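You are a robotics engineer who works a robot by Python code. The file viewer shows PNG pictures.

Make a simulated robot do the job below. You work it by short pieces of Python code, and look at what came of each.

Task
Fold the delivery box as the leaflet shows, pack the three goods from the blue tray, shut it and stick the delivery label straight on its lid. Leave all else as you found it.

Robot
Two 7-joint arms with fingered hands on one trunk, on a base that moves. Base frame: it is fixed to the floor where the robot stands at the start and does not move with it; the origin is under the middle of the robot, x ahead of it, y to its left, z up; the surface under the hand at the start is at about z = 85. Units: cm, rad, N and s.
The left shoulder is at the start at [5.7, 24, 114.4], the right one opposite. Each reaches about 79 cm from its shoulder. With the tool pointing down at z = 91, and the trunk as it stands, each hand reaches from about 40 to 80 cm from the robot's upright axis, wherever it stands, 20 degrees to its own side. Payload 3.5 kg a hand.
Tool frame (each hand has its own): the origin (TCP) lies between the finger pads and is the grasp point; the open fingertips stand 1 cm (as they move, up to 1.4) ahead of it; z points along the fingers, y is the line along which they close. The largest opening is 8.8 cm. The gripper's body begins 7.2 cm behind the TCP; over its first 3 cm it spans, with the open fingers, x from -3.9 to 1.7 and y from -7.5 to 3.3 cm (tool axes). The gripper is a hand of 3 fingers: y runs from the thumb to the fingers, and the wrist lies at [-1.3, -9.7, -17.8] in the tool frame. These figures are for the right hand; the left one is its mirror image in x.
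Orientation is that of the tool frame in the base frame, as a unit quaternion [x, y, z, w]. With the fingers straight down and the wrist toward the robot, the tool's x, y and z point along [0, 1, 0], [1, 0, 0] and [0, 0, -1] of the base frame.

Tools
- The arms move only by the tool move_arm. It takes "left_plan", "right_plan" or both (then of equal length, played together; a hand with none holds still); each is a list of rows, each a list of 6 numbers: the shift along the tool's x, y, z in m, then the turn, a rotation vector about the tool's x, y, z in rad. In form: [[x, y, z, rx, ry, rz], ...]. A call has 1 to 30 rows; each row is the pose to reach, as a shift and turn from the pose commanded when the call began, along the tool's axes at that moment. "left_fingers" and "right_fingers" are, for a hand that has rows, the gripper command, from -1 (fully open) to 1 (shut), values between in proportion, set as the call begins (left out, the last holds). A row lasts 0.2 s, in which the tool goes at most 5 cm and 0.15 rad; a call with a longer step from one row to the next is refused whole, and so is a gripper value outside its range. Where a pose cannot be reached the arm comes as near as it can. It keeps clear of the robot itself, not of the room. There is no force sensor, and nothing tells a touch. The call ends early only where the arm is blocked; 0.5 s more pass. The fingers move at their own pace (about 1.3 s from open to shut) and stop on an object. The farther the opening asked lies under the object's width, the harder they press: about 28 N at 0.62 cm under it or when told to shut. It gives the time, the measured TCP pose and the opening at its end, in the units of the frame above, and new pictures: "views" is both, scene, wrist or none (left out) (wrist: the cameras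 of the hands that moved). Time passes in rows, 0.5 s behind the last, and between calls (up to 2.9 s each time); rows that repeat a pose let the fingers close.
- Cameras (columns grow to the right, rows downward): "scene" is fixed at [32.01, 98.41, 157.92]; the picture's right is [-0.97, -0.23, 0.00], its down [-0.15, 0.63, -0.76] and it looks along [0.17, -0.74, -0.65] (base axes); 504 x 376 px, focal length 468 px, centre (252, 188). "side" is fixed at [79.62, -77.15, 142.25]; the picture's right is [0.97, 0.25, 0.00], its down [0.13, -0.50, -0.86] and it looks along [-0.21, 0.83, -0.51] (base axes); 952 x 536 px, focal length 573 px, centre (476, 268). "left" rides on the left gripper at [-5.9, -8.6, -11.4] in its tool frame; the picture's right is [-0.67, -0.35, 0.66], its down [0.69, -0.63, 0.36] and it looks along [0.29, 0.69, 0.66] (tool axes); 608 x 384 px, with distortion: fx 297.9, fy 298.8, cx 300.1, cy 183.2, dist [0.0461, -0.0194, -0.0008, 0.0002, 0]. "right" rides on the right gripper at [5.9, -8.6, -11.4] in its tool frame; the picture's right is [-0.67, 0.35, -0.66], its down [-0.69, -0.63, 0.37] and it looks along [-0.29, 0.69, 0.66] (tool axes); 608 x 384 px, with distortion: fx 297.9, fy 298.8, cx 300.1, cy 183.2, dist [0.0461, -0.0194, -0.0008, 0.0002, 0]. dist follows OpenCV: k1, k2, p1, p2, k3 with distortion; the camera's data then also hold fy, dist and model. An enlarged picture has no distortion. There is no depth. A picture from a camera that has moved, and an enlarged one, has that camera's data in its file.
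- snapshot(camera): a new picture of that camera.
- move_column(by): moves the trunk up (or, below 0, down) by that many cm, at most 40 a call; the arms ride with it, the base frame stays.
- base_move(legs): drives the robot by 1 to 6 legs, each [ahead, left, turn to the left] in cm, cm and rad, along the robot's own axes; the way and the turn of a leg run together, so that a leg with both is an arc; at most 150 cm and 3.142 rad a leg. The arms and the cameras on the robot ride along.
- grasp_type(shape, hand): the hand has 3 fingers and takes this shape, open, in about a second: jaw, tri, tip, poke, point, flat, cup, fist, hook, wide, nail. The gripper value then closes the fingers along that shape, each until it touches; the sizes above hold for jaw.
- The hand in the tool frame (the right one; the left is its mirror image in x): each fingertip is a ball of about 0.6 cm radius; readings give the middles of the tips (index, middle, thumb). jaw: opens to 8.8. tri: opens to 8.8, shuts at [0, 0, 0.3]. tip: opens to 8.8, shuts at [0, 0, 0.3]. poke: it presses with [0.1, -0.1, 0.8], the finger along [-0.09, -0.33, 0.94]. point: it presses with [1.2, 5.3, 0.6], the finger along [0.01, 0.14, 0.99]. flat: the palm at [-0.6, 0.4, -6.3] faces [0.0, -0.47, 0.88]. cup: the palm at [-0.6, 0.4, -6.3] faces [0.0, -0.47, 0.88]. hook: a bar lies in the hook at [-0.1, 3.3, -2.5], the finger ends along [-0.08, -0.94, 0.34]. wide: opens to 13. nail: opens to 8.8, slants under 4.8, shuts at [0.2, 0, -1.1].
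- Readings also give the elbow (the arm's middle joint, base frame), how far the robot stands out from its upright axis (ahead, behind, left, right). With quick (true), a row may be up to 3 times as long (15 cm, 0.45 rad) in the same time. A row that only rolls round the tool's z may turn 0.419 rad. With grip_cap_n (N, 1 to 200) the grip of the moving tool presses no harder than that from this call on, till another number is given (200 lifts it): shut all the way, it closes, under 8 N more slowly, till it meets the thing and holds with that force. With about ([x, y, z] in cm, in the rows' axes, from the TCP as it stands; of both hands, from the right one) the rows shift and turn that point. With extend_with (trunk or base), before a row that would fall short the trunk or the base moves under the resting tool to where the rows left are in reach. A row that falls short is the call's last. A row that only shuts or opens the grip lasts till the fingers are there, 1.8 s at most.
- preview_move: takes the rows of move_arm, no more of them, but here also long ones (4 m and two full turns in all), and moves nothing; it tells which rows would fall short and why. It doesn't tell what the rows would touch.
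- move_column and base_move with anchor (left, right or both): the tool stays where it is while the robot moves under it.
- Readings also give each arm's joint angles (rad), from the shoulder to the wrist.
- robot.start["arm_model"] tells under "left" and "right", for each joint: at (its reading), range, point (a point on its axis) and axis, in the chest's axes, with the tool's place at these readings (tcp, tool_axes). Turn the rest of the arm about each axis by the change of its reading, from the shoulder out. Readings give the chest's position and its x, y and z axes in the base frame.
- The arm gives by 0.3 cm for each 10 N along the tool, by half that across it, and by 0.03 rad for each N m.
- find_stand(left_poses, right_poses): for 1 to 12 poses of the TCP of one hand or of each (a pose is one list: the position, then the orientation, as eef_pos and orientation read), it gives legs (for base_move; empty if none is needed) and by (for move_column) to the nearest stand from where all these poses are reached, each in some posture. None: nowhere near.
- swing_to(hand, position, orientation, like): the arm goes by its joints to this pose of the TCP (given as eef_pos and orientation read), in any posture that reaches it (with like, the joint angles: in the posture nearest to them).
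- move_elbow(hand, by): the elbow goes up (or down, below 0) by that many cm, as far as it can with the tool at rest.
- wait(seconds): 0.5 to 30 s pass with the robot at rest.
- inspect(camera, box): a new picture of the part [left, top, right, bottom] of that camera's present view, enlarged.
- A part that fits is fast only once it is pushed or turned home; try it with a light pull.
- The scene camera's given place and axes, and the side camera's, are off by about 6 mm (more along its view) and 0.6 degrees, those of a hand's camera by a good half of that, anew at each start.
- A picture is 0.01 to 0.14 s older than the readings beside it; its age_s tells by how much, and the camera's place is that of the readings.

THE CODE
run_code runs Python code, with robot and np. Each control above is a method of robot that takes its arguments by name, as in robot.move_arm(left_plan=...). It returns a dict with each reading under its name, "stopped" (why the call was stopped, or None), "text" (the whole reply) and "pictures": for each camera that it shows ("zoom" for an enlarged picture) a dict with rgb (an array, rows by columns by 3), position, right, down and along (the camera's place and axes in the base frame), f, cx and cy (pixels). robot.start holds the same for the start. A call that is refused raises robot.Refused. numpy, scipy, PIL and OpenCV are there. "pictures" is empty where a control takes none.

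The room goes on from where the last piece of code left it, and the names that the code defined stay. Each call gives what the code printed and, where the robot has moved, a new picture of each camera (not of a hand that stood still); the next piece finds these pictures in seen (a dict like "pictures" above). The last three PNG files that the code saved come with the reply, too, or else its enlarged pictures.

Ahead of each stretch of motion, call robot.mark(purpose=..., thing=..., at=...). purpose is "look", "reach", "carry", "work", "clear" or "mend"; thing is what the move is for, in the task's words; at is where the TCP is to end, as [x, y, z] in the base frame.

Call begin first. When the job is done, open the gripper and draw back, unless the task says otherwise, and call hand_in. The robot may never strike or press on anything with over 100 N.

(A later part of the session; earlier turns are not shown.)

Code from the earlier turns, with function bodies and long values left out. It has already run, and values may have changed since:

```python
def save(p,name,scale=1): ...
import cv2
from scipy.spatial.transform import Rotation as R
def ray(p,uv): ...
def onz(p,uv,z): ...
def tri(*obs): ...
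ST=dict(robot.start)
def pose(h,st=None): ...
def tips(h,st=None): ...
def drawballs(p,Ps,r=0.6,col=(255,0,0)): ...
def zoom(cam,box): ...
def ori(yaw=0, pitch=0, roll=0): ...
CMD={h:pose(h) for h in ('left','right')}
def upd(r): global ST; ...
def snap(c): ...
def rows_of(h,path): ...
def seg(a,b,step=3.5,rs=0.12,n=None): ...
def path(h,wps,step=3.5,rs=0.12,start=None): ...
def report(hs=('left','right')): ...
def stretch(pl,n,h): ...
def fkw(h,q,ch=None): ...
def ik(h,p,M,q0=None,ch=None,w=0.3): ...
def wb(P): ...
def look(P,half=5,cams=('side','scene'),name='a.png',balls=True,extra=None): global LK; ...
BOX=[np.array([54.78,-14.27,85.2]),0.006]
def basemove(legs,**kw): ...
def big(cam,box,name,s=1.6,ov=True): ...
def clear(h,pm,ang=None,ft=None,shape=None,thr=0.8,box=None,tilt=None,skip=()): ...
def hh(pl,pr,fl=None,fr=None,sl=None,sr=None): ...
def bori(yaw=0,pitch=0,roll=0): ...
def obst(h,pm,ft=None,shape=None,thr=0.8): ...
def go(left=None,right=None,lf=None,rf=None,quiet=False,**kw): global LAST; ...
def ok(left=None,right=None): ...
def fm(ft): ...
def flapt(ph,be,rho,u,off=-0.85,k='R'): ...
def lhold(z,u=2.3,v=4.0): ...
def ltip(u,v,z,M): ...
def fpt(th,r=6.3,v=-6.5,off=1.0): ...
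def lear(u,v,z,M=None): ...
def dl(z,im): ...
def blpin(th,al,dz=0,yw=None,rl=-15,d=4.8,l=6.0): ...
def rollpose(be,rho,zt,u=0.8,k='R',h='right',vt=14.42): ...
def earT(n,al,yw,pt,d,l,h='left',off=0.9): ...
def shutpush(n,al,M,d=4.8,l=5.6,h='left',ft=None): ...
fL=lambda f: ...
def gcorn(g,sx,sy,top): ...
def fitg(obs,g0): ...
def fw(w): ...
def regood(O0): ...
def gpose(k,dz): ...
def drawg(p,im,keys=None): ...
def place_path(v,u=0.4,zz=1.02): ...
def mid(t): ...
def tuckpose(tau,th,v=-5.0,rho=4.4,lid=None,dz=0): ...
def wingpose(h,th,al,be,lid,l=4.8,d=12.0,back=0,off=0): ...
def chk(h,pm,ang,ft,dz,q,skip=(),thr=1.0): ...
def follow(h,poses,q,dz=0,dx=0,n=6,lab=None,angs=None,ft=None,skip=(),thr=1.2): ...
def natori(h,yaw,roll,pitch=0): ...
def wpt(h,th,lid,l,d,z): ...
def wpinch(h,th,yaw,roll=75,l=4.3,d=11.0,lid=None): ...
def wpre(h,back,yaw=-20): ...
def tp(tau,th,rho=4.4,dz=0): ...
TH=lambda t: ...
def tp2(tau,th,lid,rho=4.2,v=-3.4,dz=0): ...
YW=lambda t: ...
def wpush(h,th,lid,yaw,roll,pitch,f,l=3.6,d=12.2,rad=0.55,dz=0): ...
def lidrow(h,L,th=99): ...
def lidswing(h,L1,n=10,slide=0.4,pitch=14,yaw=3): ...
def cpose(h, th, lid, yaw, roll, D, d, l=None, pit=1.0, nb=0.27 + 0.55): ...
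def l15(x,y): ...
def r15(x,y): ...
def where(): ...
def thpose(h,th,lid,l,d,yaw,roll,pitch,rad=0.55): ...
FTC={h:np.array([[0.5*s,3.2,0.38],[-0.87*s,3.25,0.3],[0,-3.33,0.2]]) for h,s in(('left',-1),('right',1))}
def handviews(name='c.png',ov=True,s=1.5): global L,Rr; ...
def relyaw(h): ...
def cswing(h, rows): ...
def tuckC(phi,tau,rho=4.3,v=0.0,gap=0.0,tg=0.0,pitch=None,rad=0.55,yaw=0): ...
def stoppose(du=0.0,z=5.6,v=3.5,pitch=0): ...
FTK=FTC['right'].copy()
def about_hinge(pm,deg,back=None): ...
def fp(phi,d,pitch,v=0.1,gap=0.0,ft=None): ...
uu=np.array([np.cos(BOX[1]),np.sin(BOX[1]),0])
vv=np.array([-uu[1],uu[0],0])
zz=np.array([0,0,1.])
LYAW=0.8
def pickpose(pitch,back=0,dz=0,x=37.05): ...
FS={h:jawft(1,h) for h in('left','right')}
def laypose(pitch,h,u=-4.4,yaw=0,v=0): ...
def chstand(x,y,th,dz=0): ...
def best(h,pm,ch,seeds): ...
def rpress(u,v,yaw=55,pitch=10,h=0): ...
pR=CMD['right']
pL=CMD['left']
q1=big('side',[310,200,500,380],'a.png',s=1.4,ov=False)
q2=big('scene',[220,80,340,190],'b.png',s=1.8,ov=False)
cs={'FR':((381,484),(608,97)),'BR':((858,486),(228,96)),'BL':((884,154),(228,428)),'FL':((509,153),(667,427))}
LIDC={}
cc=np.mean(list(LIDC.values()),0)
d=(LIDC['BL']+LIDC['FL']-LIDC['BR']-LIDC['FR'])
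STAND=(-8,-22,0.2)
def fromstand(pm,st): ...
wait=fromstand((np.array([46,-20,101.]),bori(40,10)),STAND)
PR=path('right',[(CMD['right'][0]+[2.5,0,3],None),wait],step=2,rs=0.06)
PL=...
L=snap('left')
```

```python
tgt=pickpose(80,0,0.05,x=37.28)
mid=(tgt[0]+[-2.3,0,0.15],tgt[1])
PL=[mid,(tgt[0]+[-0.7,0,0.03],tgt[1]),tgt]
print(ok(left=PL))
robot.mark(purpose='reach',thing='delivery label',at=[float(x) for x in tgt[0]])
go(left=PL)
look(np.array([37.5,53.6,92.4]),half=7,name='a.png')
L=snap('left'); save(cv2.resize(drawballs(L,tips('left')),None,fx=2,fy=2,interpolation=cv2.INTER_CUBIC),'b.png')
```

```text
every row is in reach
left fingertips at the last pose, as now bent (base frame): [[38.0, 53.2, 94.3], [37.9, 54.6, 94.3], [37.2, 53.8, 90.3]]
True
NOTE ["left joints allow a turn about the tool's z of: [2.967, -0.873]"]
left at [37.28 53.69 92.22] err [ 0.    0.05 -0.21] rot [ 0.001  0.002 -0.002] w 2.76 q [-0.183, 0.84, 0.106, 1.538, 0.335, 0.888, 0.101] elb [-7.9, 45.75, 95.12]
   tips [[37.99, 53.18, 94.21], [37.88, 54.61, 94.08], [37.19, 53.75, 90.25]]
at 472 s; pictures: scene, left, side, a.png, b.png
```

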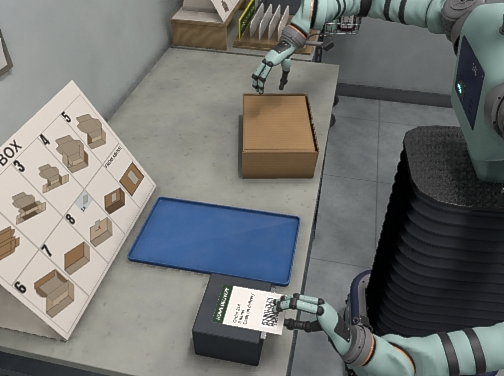

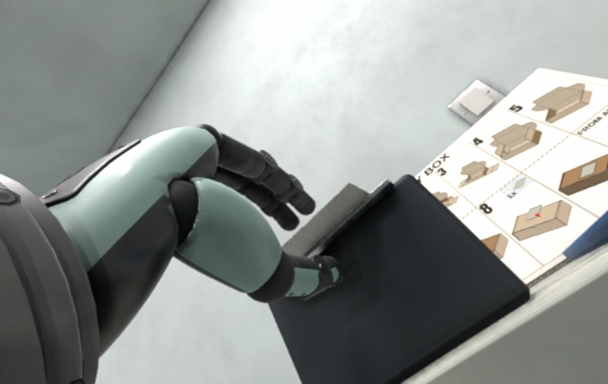

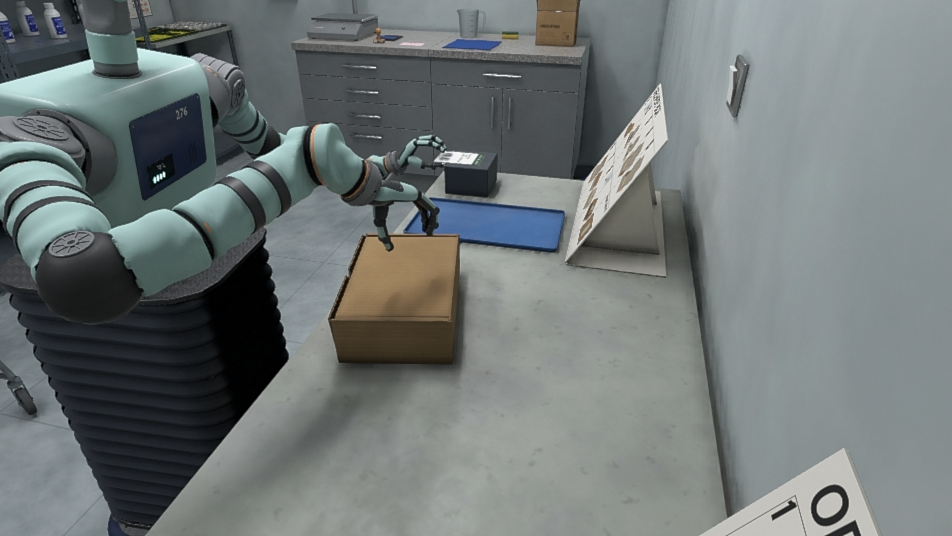

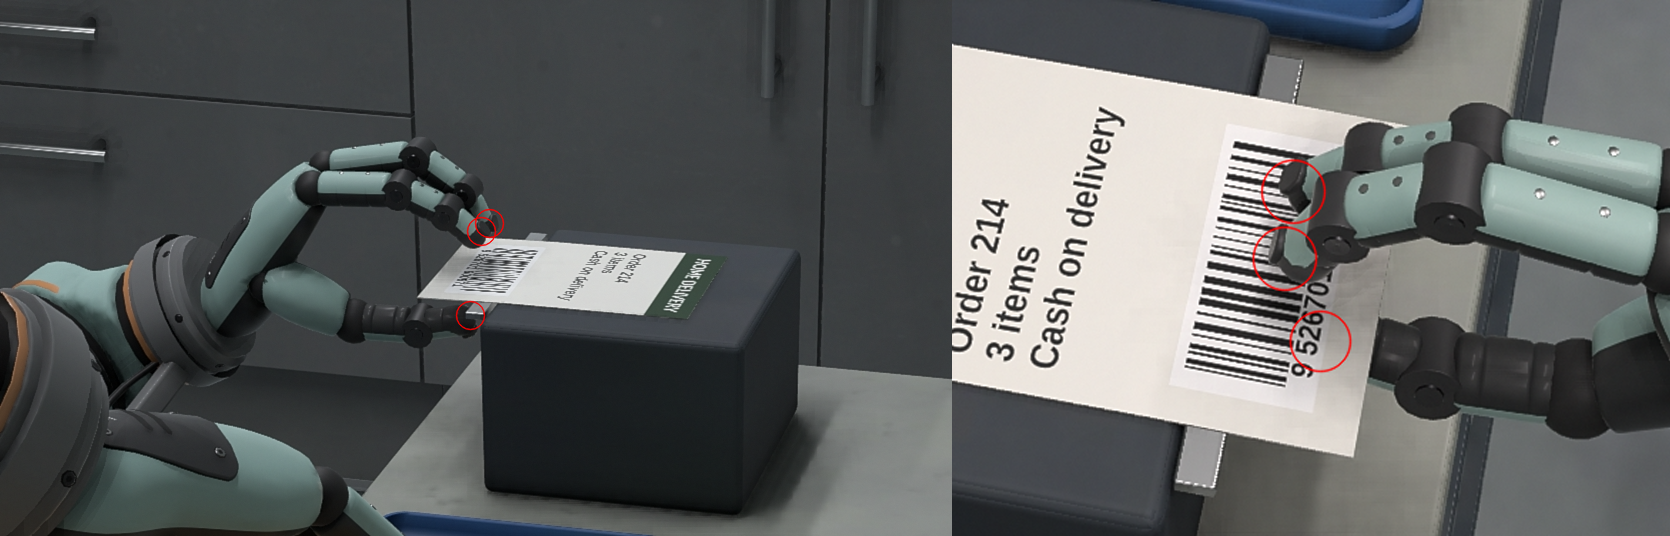

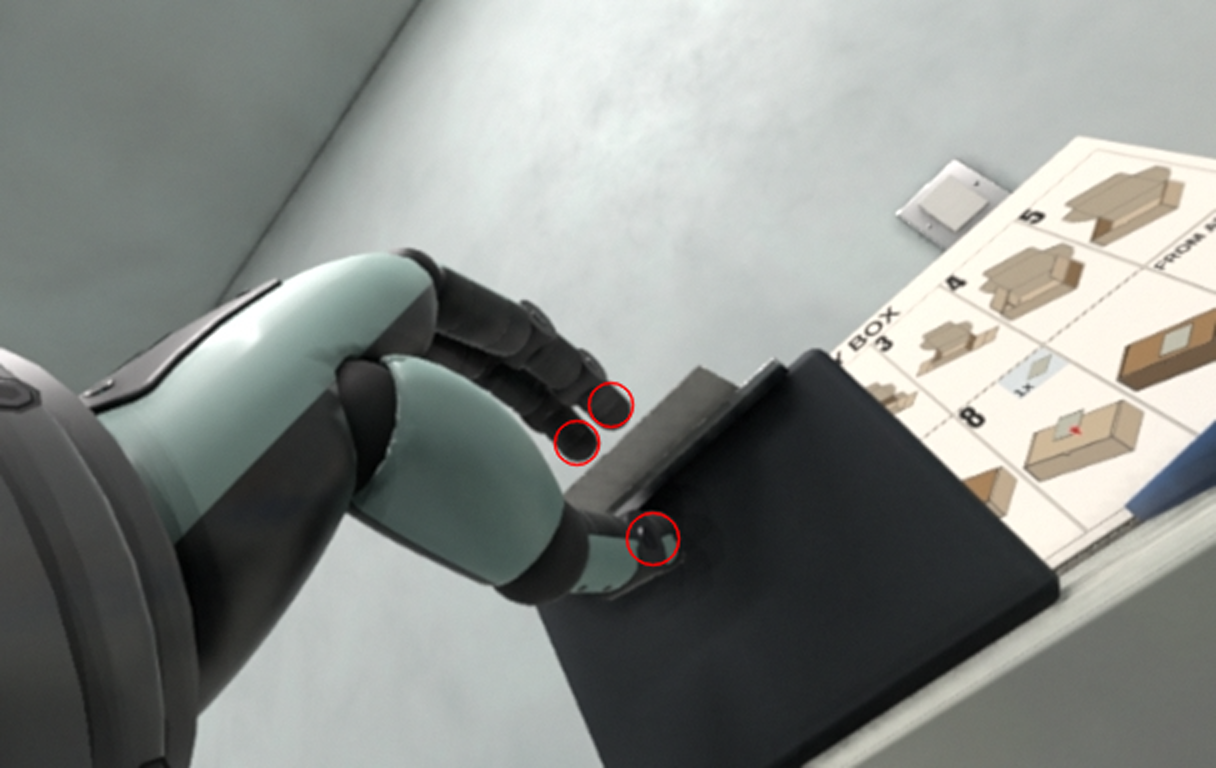

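```python
print('corner from hand cam',onz(L,(350.5,183.5),92.38),onz(L,(350.5,183.5),92.6))
o,d=ray(L,(350.5,183.5)); X=np.array([36.147,49.827,92.373]); t=(X-o)@d; print('offset of ray from fixed-cam corner',np.round(o+d*t-X,2))
o,d=ray(L,(387,180)); X=np.array([38.6,48.69,92.3]); t=(X-o)@d; print('bar',np.round(o+d*t-X,2))
```

```text
corner from hand cam [36.734 50.244 92.38 ] [37.124 50.325 92.6  ]
offset of ray from fixed-cam corner [ 0.09  0.31 -0.27]
bar [ 0.02  0.43 -0.14]
at 472 s; pictures: none, as the robot has not moved
```

```python
p=(CMD['left'][0]+[0,0.05,0.12],CMD['left'][1])
robot.mark(purpose='reach',thing='delivery label (pinch)',at=[float(x) for x in p[0]])
go(left=[p,p,p],lf=1,grip_cap_n=12)
look(np.array([39,53.6,92.4]),half=8,name='a.png')
L=snap('left'); save(cv2.resize(drawballs(L,tips('left')),None,fx=2,fy=2,interpolation=cv2.INTER_CUBIC),'b.png')
print(ST['left_fingertips'])
```

```text
NOTE ["left joints allow a turn about the tool's z of: [2.967, -0.873]"]
left at [37.24 53.78 92.37] err [-0.04  0.09 -0.18] rot [ 0.002  0.001 -0.001] w 0.55 q [-0.185, 0.843, 0.11, 1.541, 0.339, 0.885, 0.105] elb [-7.92, 45.74, 95.04]
   tips [[37.78, 53.33, 93.11], [37.82, 54.7, 93.33], [37.41, 53.75, 91.37]]
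[[-0.46, 0.82, 0.4], [0.91, 1.05, 0.42], [-0.03, -0.96, 0.34]]
at 473 s; pictures: scene, left, side, a.png, b.png
```

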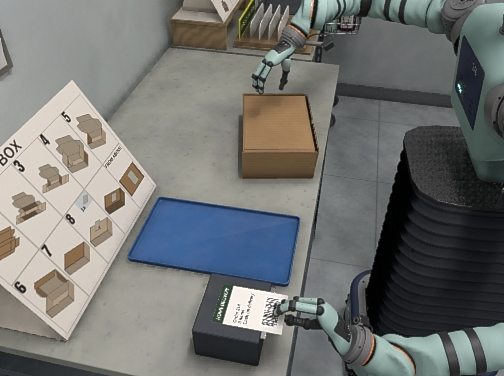

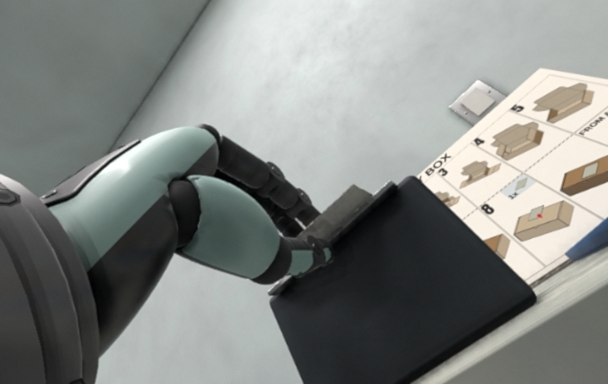

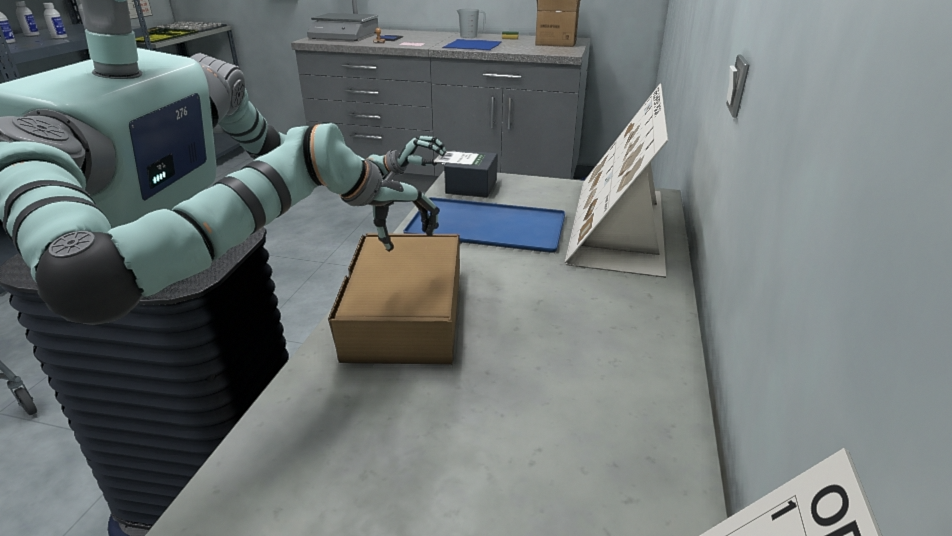

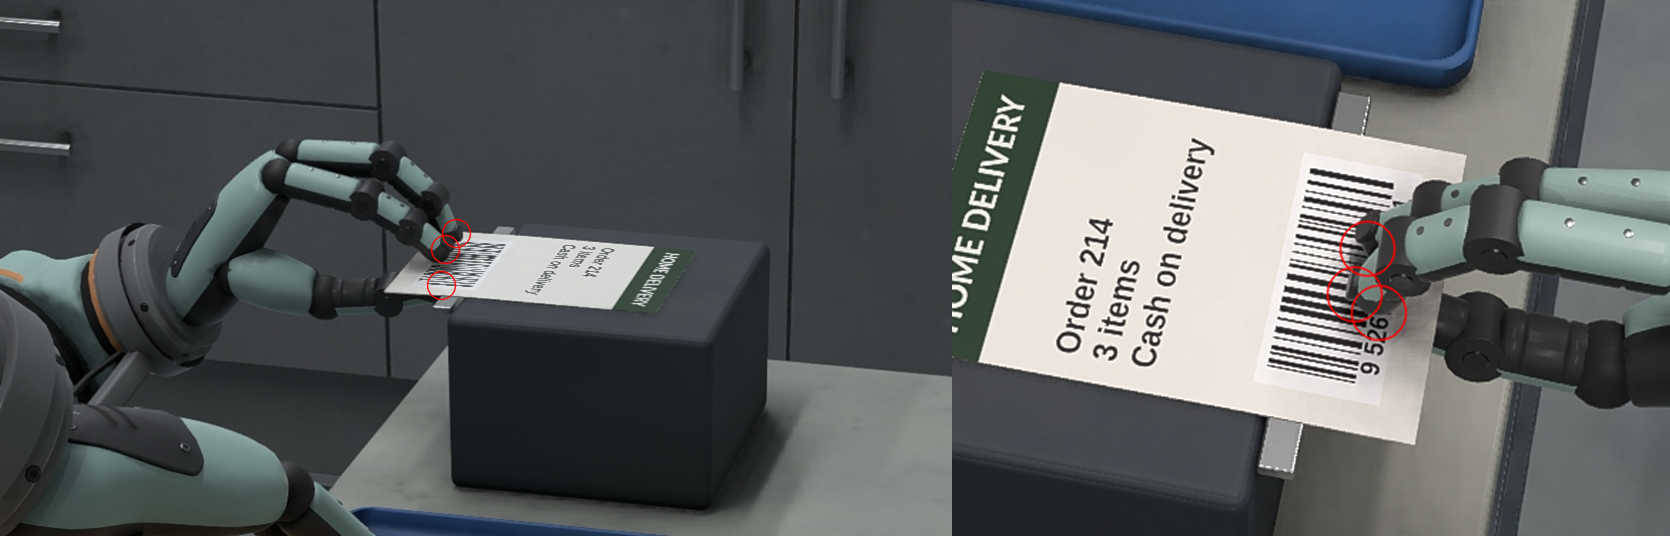

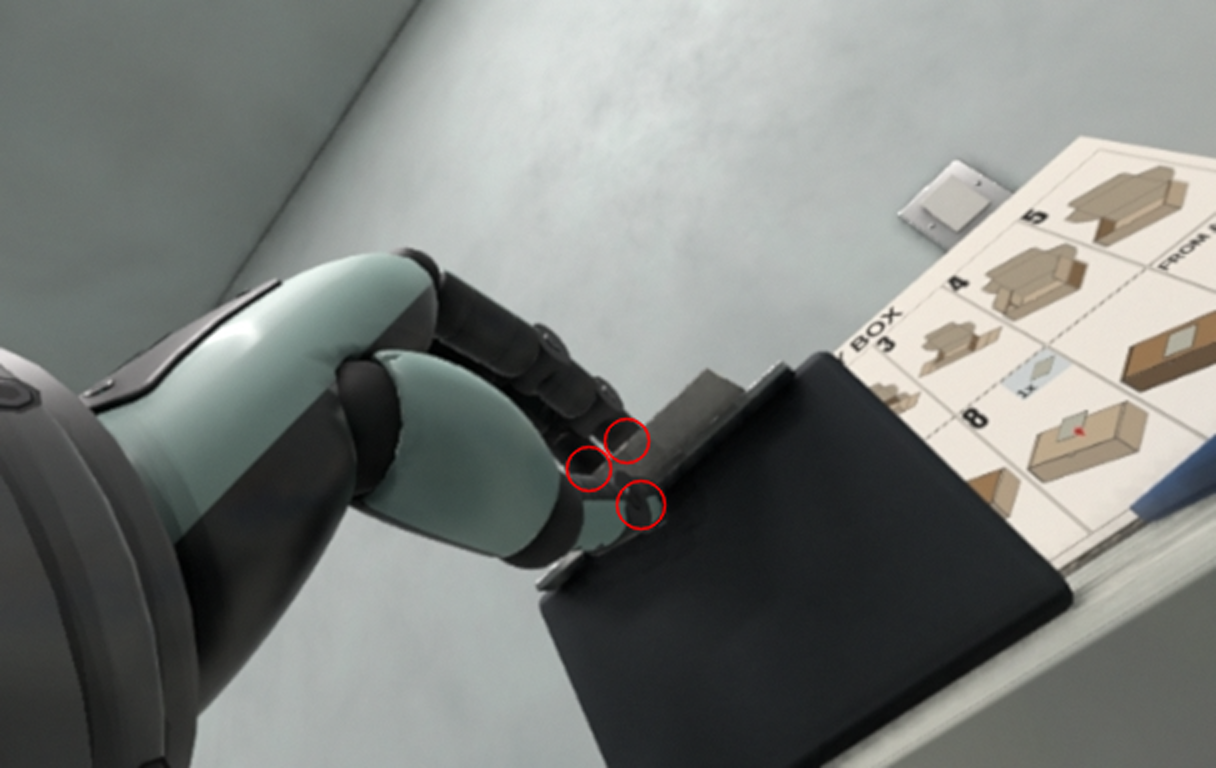

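```python
r=robot.wait(seconds=0.5); upd(r); report(['left']); print(ST['left_fingertips'])
look(np.array([39,53.6,92.4]),half=8,name='a.png',balls=False)
L=snap('left'); Z=zoom('left',[230,160,410,310]); save(Z['rgb'],'b.png')
```

```text
left at [37.16 53.93 92.68] err [-0.12  0.24  0.13] rot [ 0.002 -0.001 -0.003] w 0.01 q [-0.185, 0.843, 0.11, 1.543, 0.339, 0.885, 0.105] elb [-8.15, 45.79, 95.32]
   tips [[37.59, 53.48, 92.98], [37.63, 54.84, 93.04], [37.31, 53.93, 91.96]]
[[-0.45, 0.37, 0.37], [0.91, 0.44, 0.41], [0.0, -0.68, 0.27]]
at 474 s; pictures: scene, left, side, a.png, b.png
```

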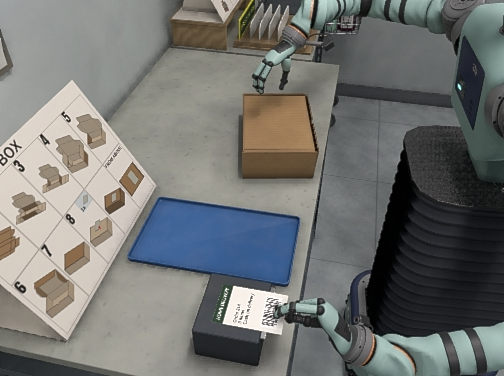

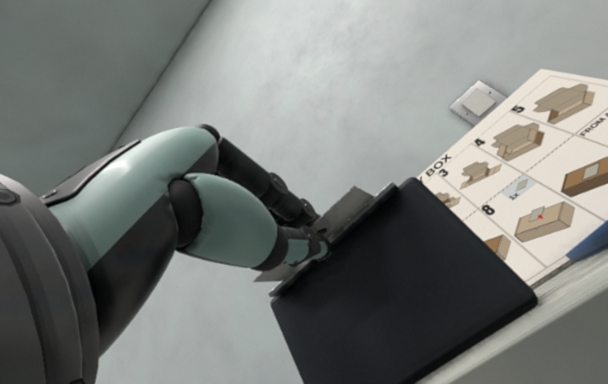

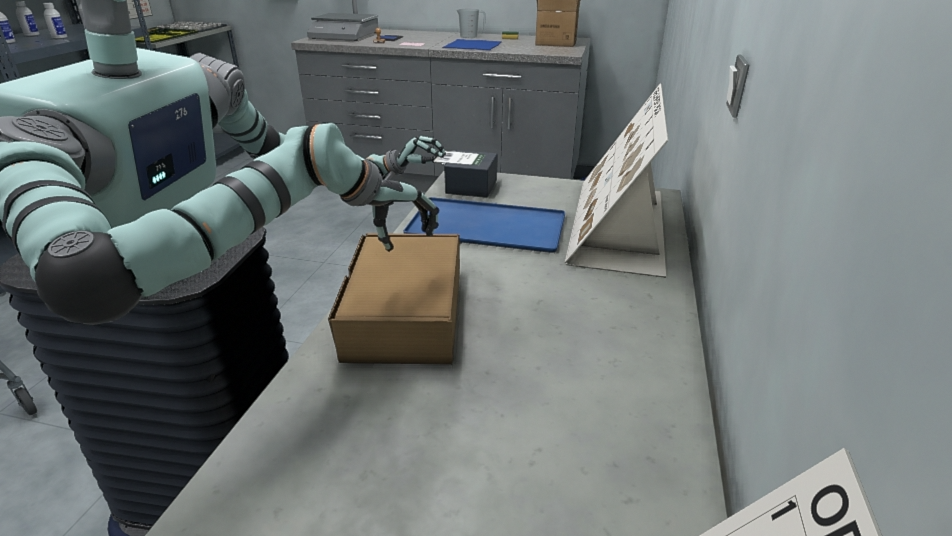

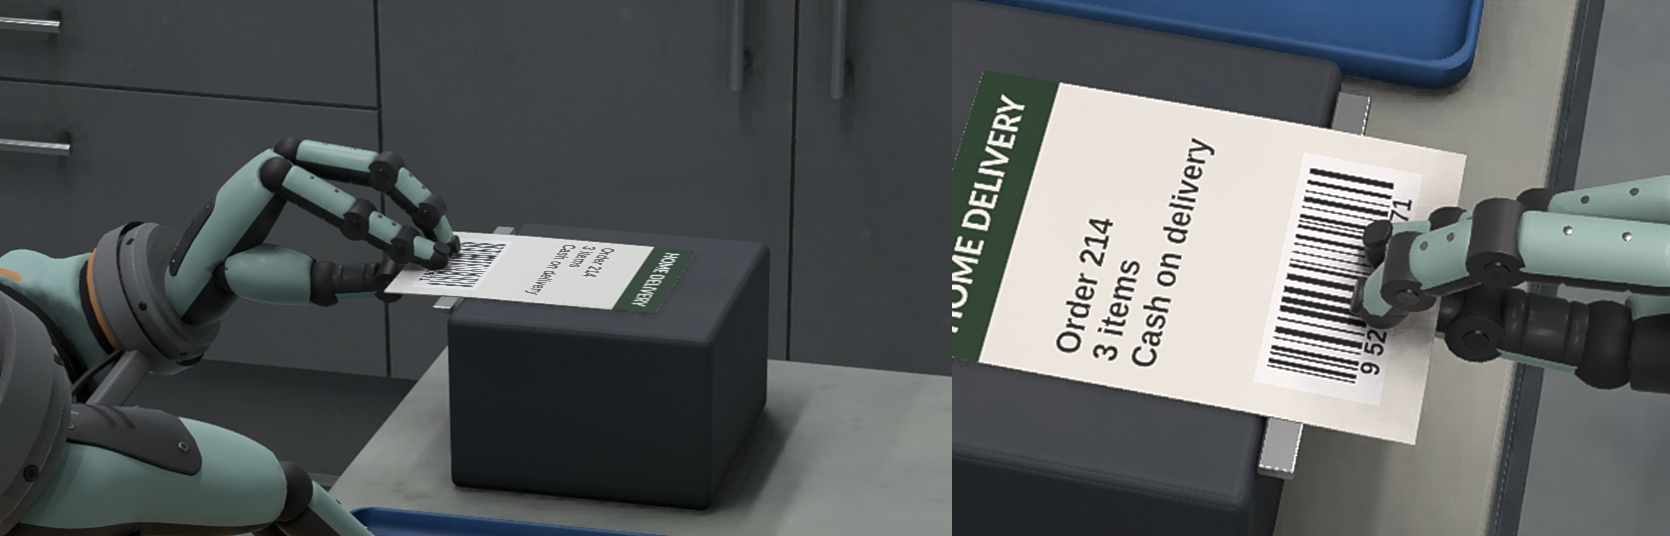

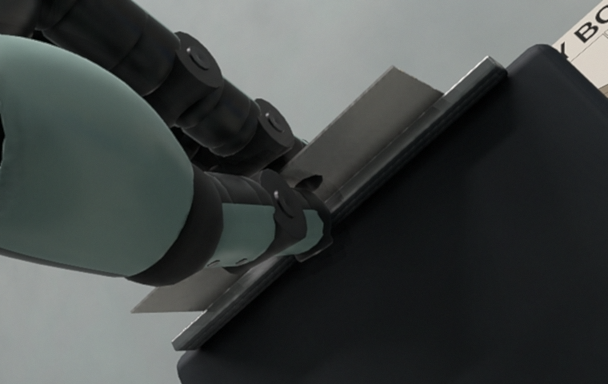

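```python
p0,Mq=CMD['left']
PL=[(p0+np.array(d),Mq) for d in ([-0.2,0,0.25],[-0.6,0,0.7],[-1.2,0,1.4],[-2.0,0,2.4])]
print(ok(left=PL))
robot.mark(purpose='carry',thing='delivery label',at=[float(x) for x in PL[-1][0]])
go(left=PL); print(ST['left_fingertips'])
look(np.array([39,53.6,93.4]),half=10,name='a.png',balls=False)
L=snap('left'); save(cv2.resize(L['rgb'],None,fx=2,fy=2,interpolation=cv2.INTER_CUBIC),'b.png')
```

```text
every row is in reach
left fingertips at the last pose, as now bent (base frame): [[35.8, 53.2, 95.2], [35.8, 54.6, 95.3], [35.5, 53.7, 94.2]]
True
NOTE ["left joints allow a turn about the tool's z of: [2.967, -1.222]"]
left at [35.33 53.83 95.04] err [0.05 0.14 0.09] rot [ 0.001  0.002 -0.002] w 0.01 q [-0.283, 0.864, 0.185, 1.656, 0.387, 0.833, 0.117] elb [-10.39, 45.86, 96.39]
   tips [[35.65, 52.8, 95.1], [35.8, 54.61, 95.66], [35.41, 53.77, 94.65]]
[[-1.03, 0.11, 0.29], [0.78, 0.69, 0.36], [-0.06, -0.37, 0.15]]
at 475 s; pictures: scene, left, side, a.png, b.png
```

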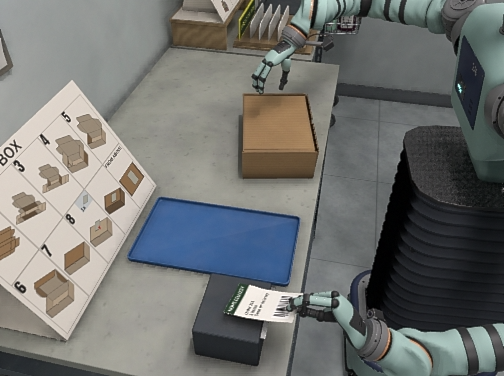

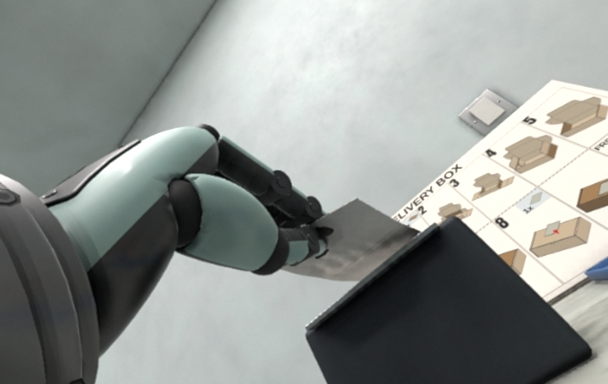

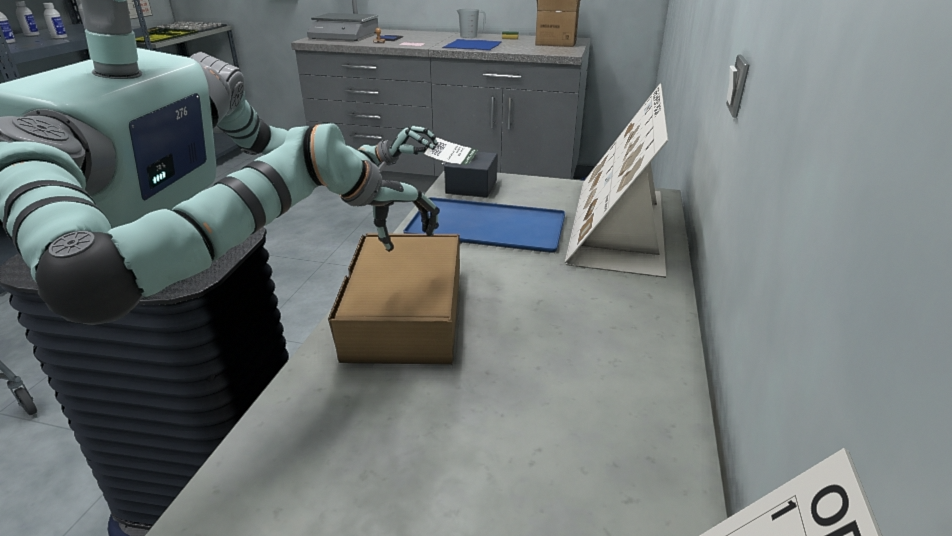

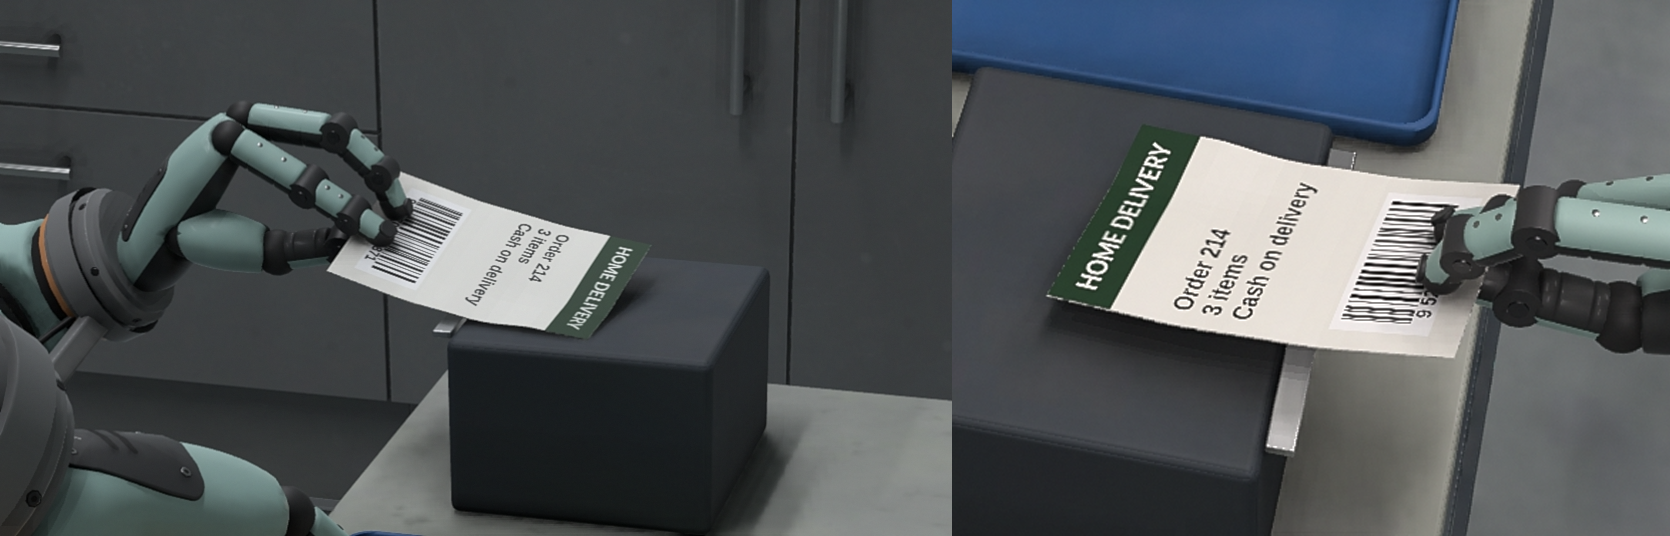

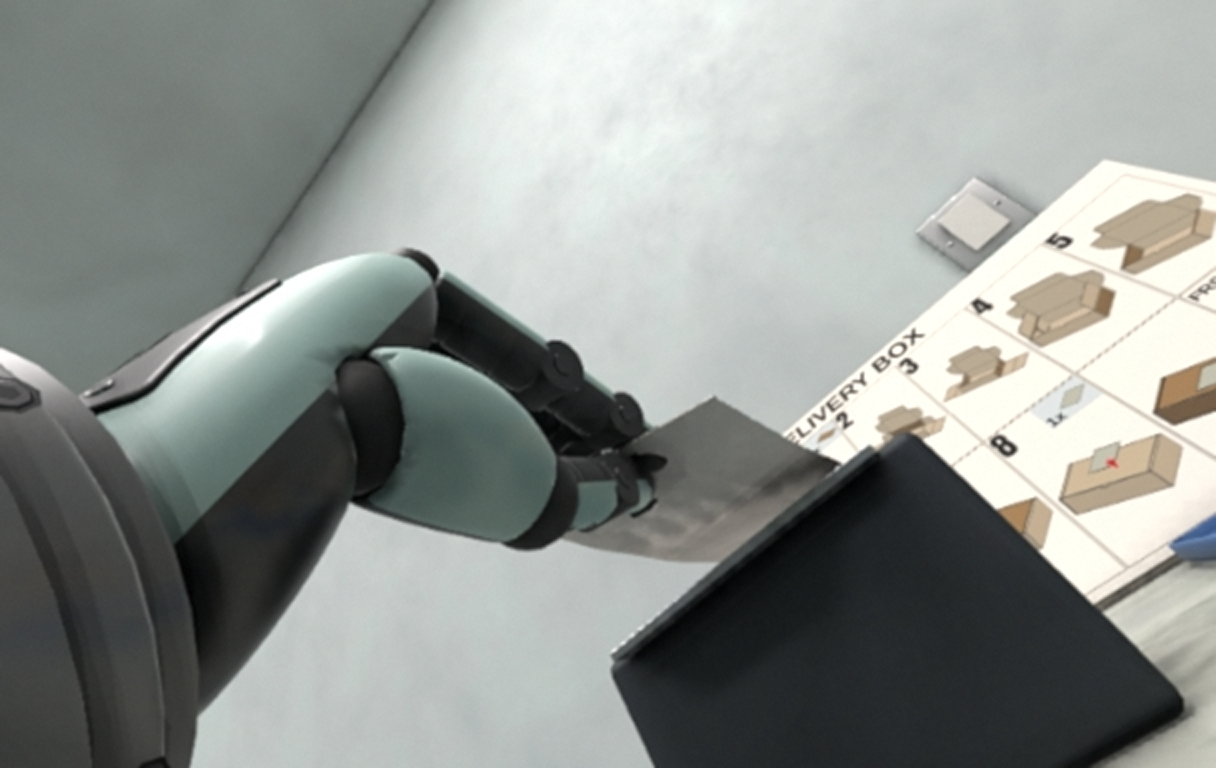

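```python
p0,Mq=CMD['left']
def rollx(M,deg,yaw=LYAW):
    ax=np.array([np.cos(np.radians(yaw)),np.sin(np.radians(yaw)),0]); return R.from_rotvec(ax*np.radians(deg)).as_matrix()@M
PL=[(p0+np.array(d),rollx(Mq,a)) for d,a in (([0,0,1.5],-3),([0.2,-0.3,3.3],-7),([0.6,-1.3,5.0],-11),([1.3,-3.2,6.3],-14),([2.0,-5.5,7.0],-15))]
print(ok(left=PL))
robot.mark(purpose='carry',thing='delivery label',at=[float(x) for x in PL[-1][0]])
go(left=PL); print(ST['left_fingertips'])
look(CMD['left'][0]+[4,0,-1.5],half=9,name='a.png',balls=False)
L=snap('left'); save(cv2.resize(L['rgb'],None,fx=2,fy=2,interpolation=cv2.INTER_CUBIC),'b.png')
print([LK[c]['rgb'].shape for c in LK])
```

```text
every row is in reach
left fingertips at the last pose, as now bent (base frame): [[37.7, 47.3, 102.2], [37.7, 49.2, 102.3], [37.5, 48.1, 101.5]]
True
NOTE ["left joints allow a turn about the tool's z of: [4.014, -0.698]"]
left at [ 37.22  48.25 101.79] err [-0.06  0.06 -0.16] rot [0.001 0.003 0.004] w 0.01 q [-0.239, 0.658, 0.333, 2.028, 0.757, 0.307, 0.122] elb [-10.06, 42.31, 92.5]
   tips [[37.61, 47.44, 102.0], [37.52, 49.14, 102.06], [37.43, 48.17, 101.28]]
[[-0.84, 0.06, 0.37], [0.78, 0.54, 0.22], [0.05, -0.47, 0.3]]
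[(536, 952, 3), (376, 504, 3)]
at 477 s; pictures: scene, left, side, a.png, b.png
```

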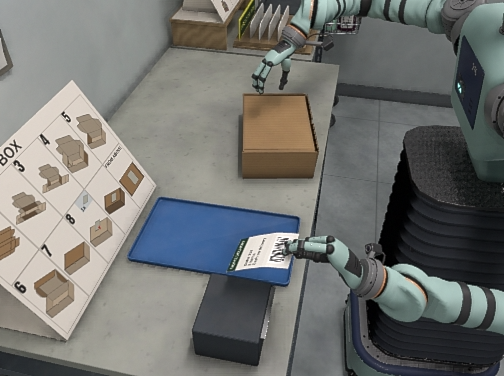

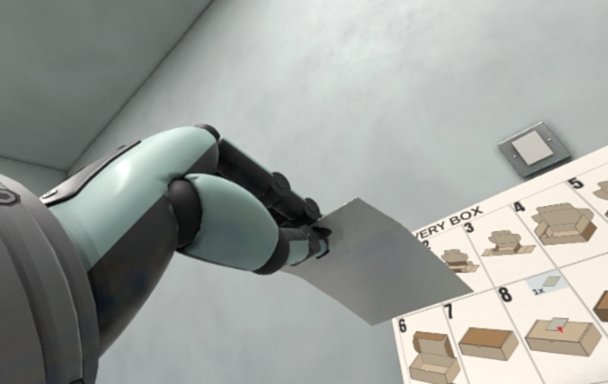

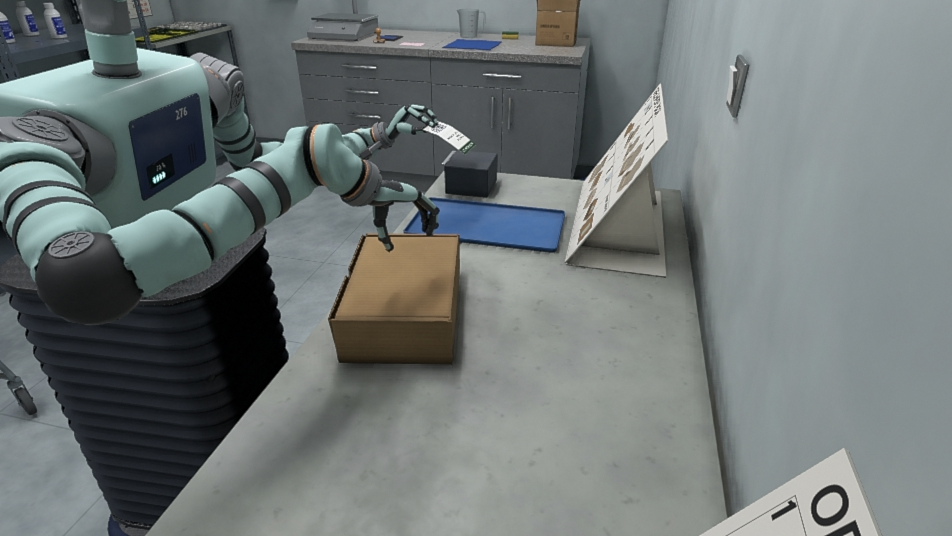

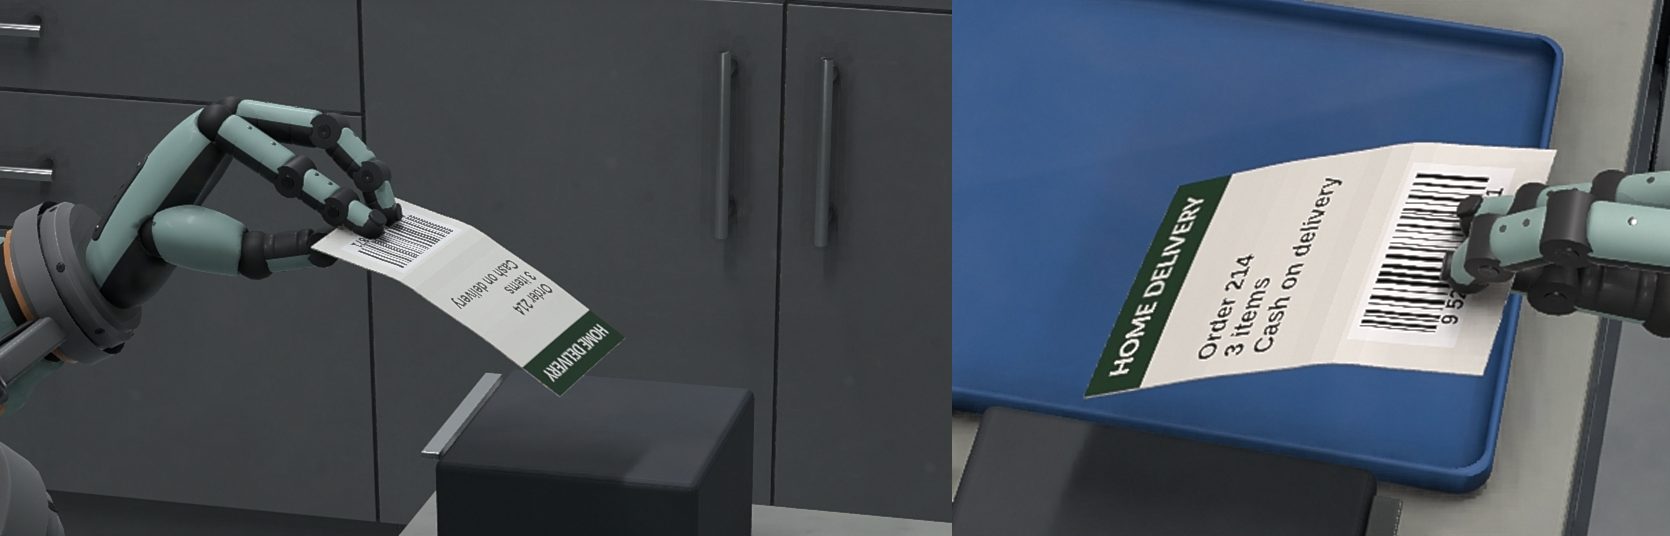

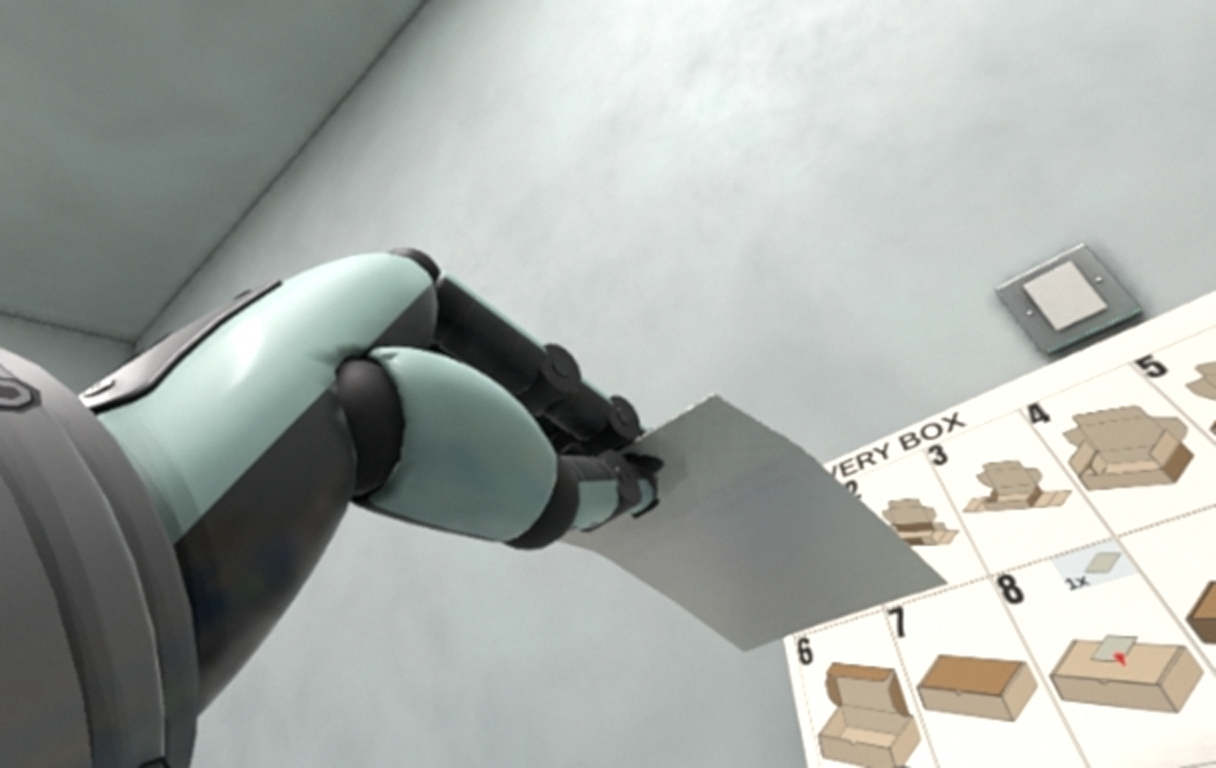

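```python
def sc(uv): return ((uv[0]-952)/1.4255,uv[1]/1.4255)
pts={'nR':((310,247),(1556,151)),'nL':((399,198),(1483,375)),'hR':((402,282),(1413,143)),'hL':((462,221),(1327,364)),'fR':((559,395),(1179,187)),'fL':((624,337),(1084,397))}
LP={}
for k,(a,b) in pts.items():
    X,r=tri((LK['side'],a),(LK['scene'],sc(b))); LP[k]=X; print(k,np.round(X,2),r)
def desc(LP):
    for k in 'nhf':
        if k+'L' in LP and k+'R' in LP:
            d=LP[k+'L']-LP[k+'R']; print(k,'mid',np.round((LP[k+'L']+LP[k+'R'])/2,2),'len %.2f yaw %.1f roll %.1f'%(np.linalg.norm(d),np.degrees(np.arctan2(-d[0],d[1])),np.degrees(np.arcsin(d[2]/np.linalg.norm(d)))))
desc(LP)
m={k:(LP[k+'L']+LP[k+'R'])/2 for k in 'nhf'}
for a,b in ('nh','hf'):
    d=m[b]-m[a]; print(a,b,'len %.2f yaw %.1f slope %.1f'%(np.linalg.norm(d),np.degrees(np.arctan2(d[1],d[0])),np.degrees(np.arcsin(d[2]/np.linalg.norm(d)))))
p,M=pose('left'); print({k:np.round((v-p)@M,2).tolist() for k,v in LP.items()})
```

```text
nR [ 35.76  44.31 102.03] [0.02 0.02]
nL [ 36.66  51.91 101.87] [0.3 0.3]
hR [ 39.54  43.95 101.06] [0.05 0.05]
hL [ 39.94  51.67 101.19] [0.24 0.24]
fR [45.95 43.42 97.29] [0.01 0.01]
fL [46.61 50.94 97.19] [0.01 0.01]
n mid [ 36.21  48.11 101.95] len 7.66 yaw -6.7 roll -1.2
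h mid [ 39.74  47.81 101.13] len 7.73 yaw -3.0 roll 1.0
f mid [46.28 47.18 97.24] len 7.55 yaw -5.0 roll -0.8
n h len 3.63 yaw -4.9 slope -13.1
h f len 7.64 yaw -5.5 slope -30.6
{'nR': [-3.84, -1.04, -1.37], 'nL': [3.53, 0.92, -0.66], 'hR': [-4.01, -1.4, 2.52], 'hL': [3.41, 0.78, 2.69], 'fR': [-3.65, -4.03, 9.5], 'fL': [3.62, -2.07, 9.96]}
at 477 s; pictures: none, as the robot has not moved
```

```python
P_h,M_h=pose('left'); M_h=CMD['left'][1]
LY=-5.2
LIDZ=93.0; LC=np.array([47.97,-2.55,LIDZ]); BYAW=13.43
def lw(u,v,z=0):
    a=np.radians(BYAW); return LC+np.array([np.cos(a)*u-np.sin(a)*v,np.sin(a)*u+np.cos(a)*v,z])
def wl(P):
    a=np.radians(BYAW); d=np.array(P)-LC; return np.array([np.cos(a)*d[0]+np.sin(a)*d[1],-np.sin(a)*d[0]+np.cos(a)*d[1],d[2]])
def layM(dp,dy=0):
    return R.from_euler('z',BYAW+dy,degrees=True).as_matrix()@R.from_euler('y',dp,degrees=True).as_matrix()@R.from_euler('z',-LY,degrees=True).as_matrix()@M_h
def tostand(pm,st):
    x0=np.array(ST['robot x, y, heading']); Rz=R.from_euler('z',st[2]-x0[2]).as_matrix()
    return (Rz@(pm[0]-[x0[0],x0[1],0])+[st[0],st[1],0],Rz@pm[1])
def rp(u,v,yaw=50,pitch=10,h=0): return (lw(u,v,0.88+h),ori(BYAW+yaw,pitch))
for st in [(-8,-22,0.2),(-6,-22,0.4),(-8,-27,0.35),(-5,-28,0.5),(-10,-20,0.3)]:
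    s0=tostand(CMD['left'],st); r0=tostand(CMD['right'],st)
    WL=[((s0[0]+lw(-3.4,0,8))/2+np.array([5,2,1]),layM(0)),(lw(-3.4,0,8),layM(0)),(lw(-3.4,0,4.6),layM(0)),(lw(-4.5,0,1.8),layM(12)),(lw(-8,0,3),layM(12))]
    WR=[r0,r0,rp(4,-8,h=7),rp(4,0,h=4),rp(4,0)]
    print(st,np.round(s0[0],1),np.round(r0[0],1))
    r=robot.preview_move(left_plan=rows_of('left',[fromstand(w,st) for w in WL]),right_plan=rows_of('right',[fromstand(w,st) for w in WR])); print('  ',[l for l in r['text'].split('\n') if 'fingertips' not in l])
    ch=chstand(*st); q=np.array(ST['left_joint angles']); a=s0
    for b in WL[:4]:
        for pm in seg(a,b,2.5,0.12): q,e=ik('left',pm[0],pm[1],q,ch,w=0.2)
        a=b
    J=fkw('left',q,ch)[2]; print('   L',np.round(q,2),'e%.2f'%e,np.round(J[3]),'wd %.0f'%np.linalg.norm(J[5]-J[1]))
    print('   R',best('right',WR[-1],ch,[ST['right_joint angles']]))
print(clear('left',(lw(-4.5,0,1.8),layM(12)),ft=FS['left'],thr=1.5), hh((lw(-4.5,0,1.8),layM(12)),rp(4,0),FS['left'],FTK))
```

```text
(-8, -22, 0.2) [ 27.6  31.  102. ] [ 46. -20. 101.]
   ['every row is in reach']
   L [ 0.12 -0.36 -0.31  1.79  1.09  0.55 -1.63] e0.00 [-3. -8. 87.] wd 41
   R [(np.float64(0.0), [1.41, 0.37, -1.0, 1.1, 1.44, -0.98, 0.3], 'wd 53', 'elb', [33.0, -38.0, 108.0])]
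(-6, -22, 0.4) [ 18.3  37.  102. ] [ 46.5  -9.3 101. ]
   ['every row is in reach']
   L [ 0.16 -0.36 -0.48  1.69  1.1   0.57 -1.62] e0.00 [-3. -8. 87.] wd 43
   R [(np.float64(0.0), [1.26, 0.72, -0.99, 1.51, 1.31, -1.03, 0.64], 'wd 47', 'elb', [39.0, -41.0, 108.0])]
(-8, -27, 0.35) [ 19.2  30.8 102. ] [ 45.1 -17.  101. ]
   ['every row is in reach']
   L [ 0.21 -0.36 -0.26  1.72  1.18  0.4  -1.58] e0.01 [ -3. -12.  87.] wd 43
   R [(np.float64(0.0), [1.39, 0.46, -1.01, 1.15, 1.37, -0.97, 0.45], 'wd 52', 'elb', [36.0, -40.0, 109.0])]
(-5, -28, 0.5) [ 13.3  33.2 102. ] [ 46.  -10.1 101. ]
   ['every row is in reach']
   L [ 0.18 -0.36 -0.39  1.7   1.22  0.36 -1.58] e0.01 [ -3. -13.  87.] wd 43
   R [(np.float64(0.0), [1.28, 0.69, -1.0, 1.48, 1.23, -1.06, 0.77], 'wd 47', 'elb', [42.0, -42.0, 108.0])]
(-10, -20, 0.3) [ 20.1  36.3 101.9] [ 43.5 -12.6 101. ]
   ['every row is in reach']
   L [ 0.27 -0.36 -0.4   1.59  1.06  0.68 -1.62] e0.00 [-3. -6. 87.] wd 45
   R [(np.float64(0.0), [1.33, 0.56, -0.97, 1.23, 1.45, -0.99, 0.33], 'wd 51', 'elb', [33.0, -39.0, 108.0])]
th-front 0.6, tip0-lid 1.4, tip1-lid 1.1, th-lid 0.1, tip2-lid 0.1, th-tuck 0.6 f0/cam 3.9
at 477 s; pictures: scene, side
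```

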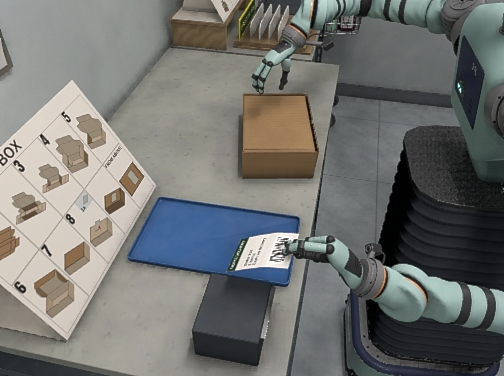

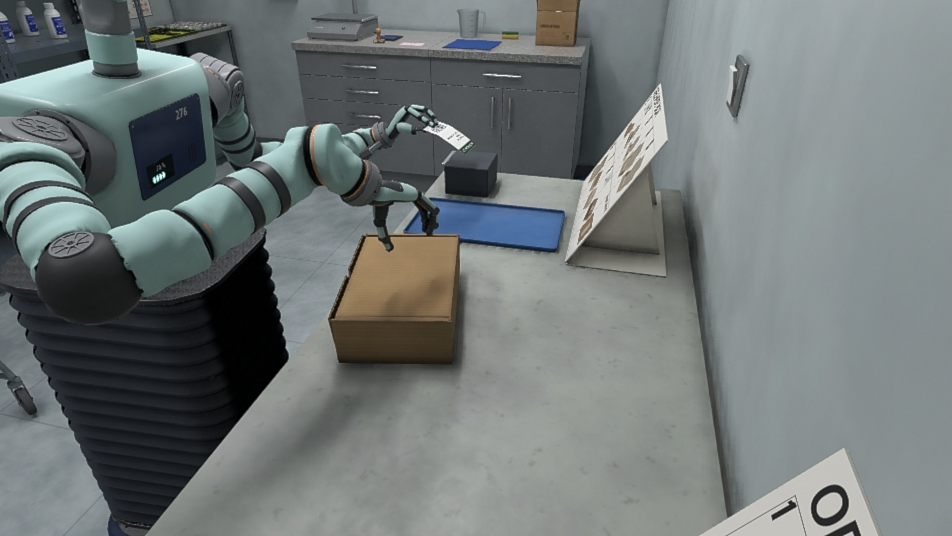

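```python
STAND=(-8,-25,0.3)
x0=np.array(ST['robot x, y, heading']); th=STAND[2]-x0[2]
d=R.from_euler('z',-x0[2]).as_matrix()[:2,:2]@(np.array(STAND[:2])-x0[:2])
V=np.array([[np.sin(th)/th,-(1-np.cos(th))/th],[(1-np.cos(th))/th,np.sin(th)/th]]); al=np.linalg.solve(V,d); print(al,th)
robot.mark(purpose='carry',thing='delivery label',at=[float(x) for x in tostand(CMD['left'],STAND)[0]])
r=basemove([[float(al[0]),float(al[1]),float(th)]])
print(ST['left_fingertips'])
qa=big('side',[300,130,480,290],'a.png',s=1.5,ov=False)
qb=big('scene',[230,20,400,230],'b.png',s=2.2,ov=False)
```

```text
[ -8.825 -23.11 ] 0.209
None [ -7.67 -23.37   0.3 ]
left at [ 22.21  32.81 101.93] err [-0.21 -0.14 -0.02] rot [0.002 0.001 0.001] w 0.01 q [-0.241, 0.661, 0.332, 2.026, 0.756, 0.312, 0.124] elb [-22.84, 16.82, 92.61]
   tips [[22.76, 32.1, 102.14], [22.35, 33.9, 102.14], [22.5, 32.59, 101.42]]
right at [ 45.82 -16.02 100.91] err [-0.04 -0.03 -0.09] rot [-0.001  0.003  0.   ] w 5.29 q [1.258, 1.025, -0.906, 1.957, 1.459, -1.178, 0.833] elb [34.17, -54.85, 112.2]
   tips [[47.14, -12.91, 101.15], [48.23, -13.72, 101.15], [44.12, -18.75, 100.03]]
[[-0.84, 0.06, 0.37], [0.94, 0.53, 0.29], [-0.14, -0.51, 0.33]]
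at 479 s; pictures: scene, right, left, side, a.png, b.png
```

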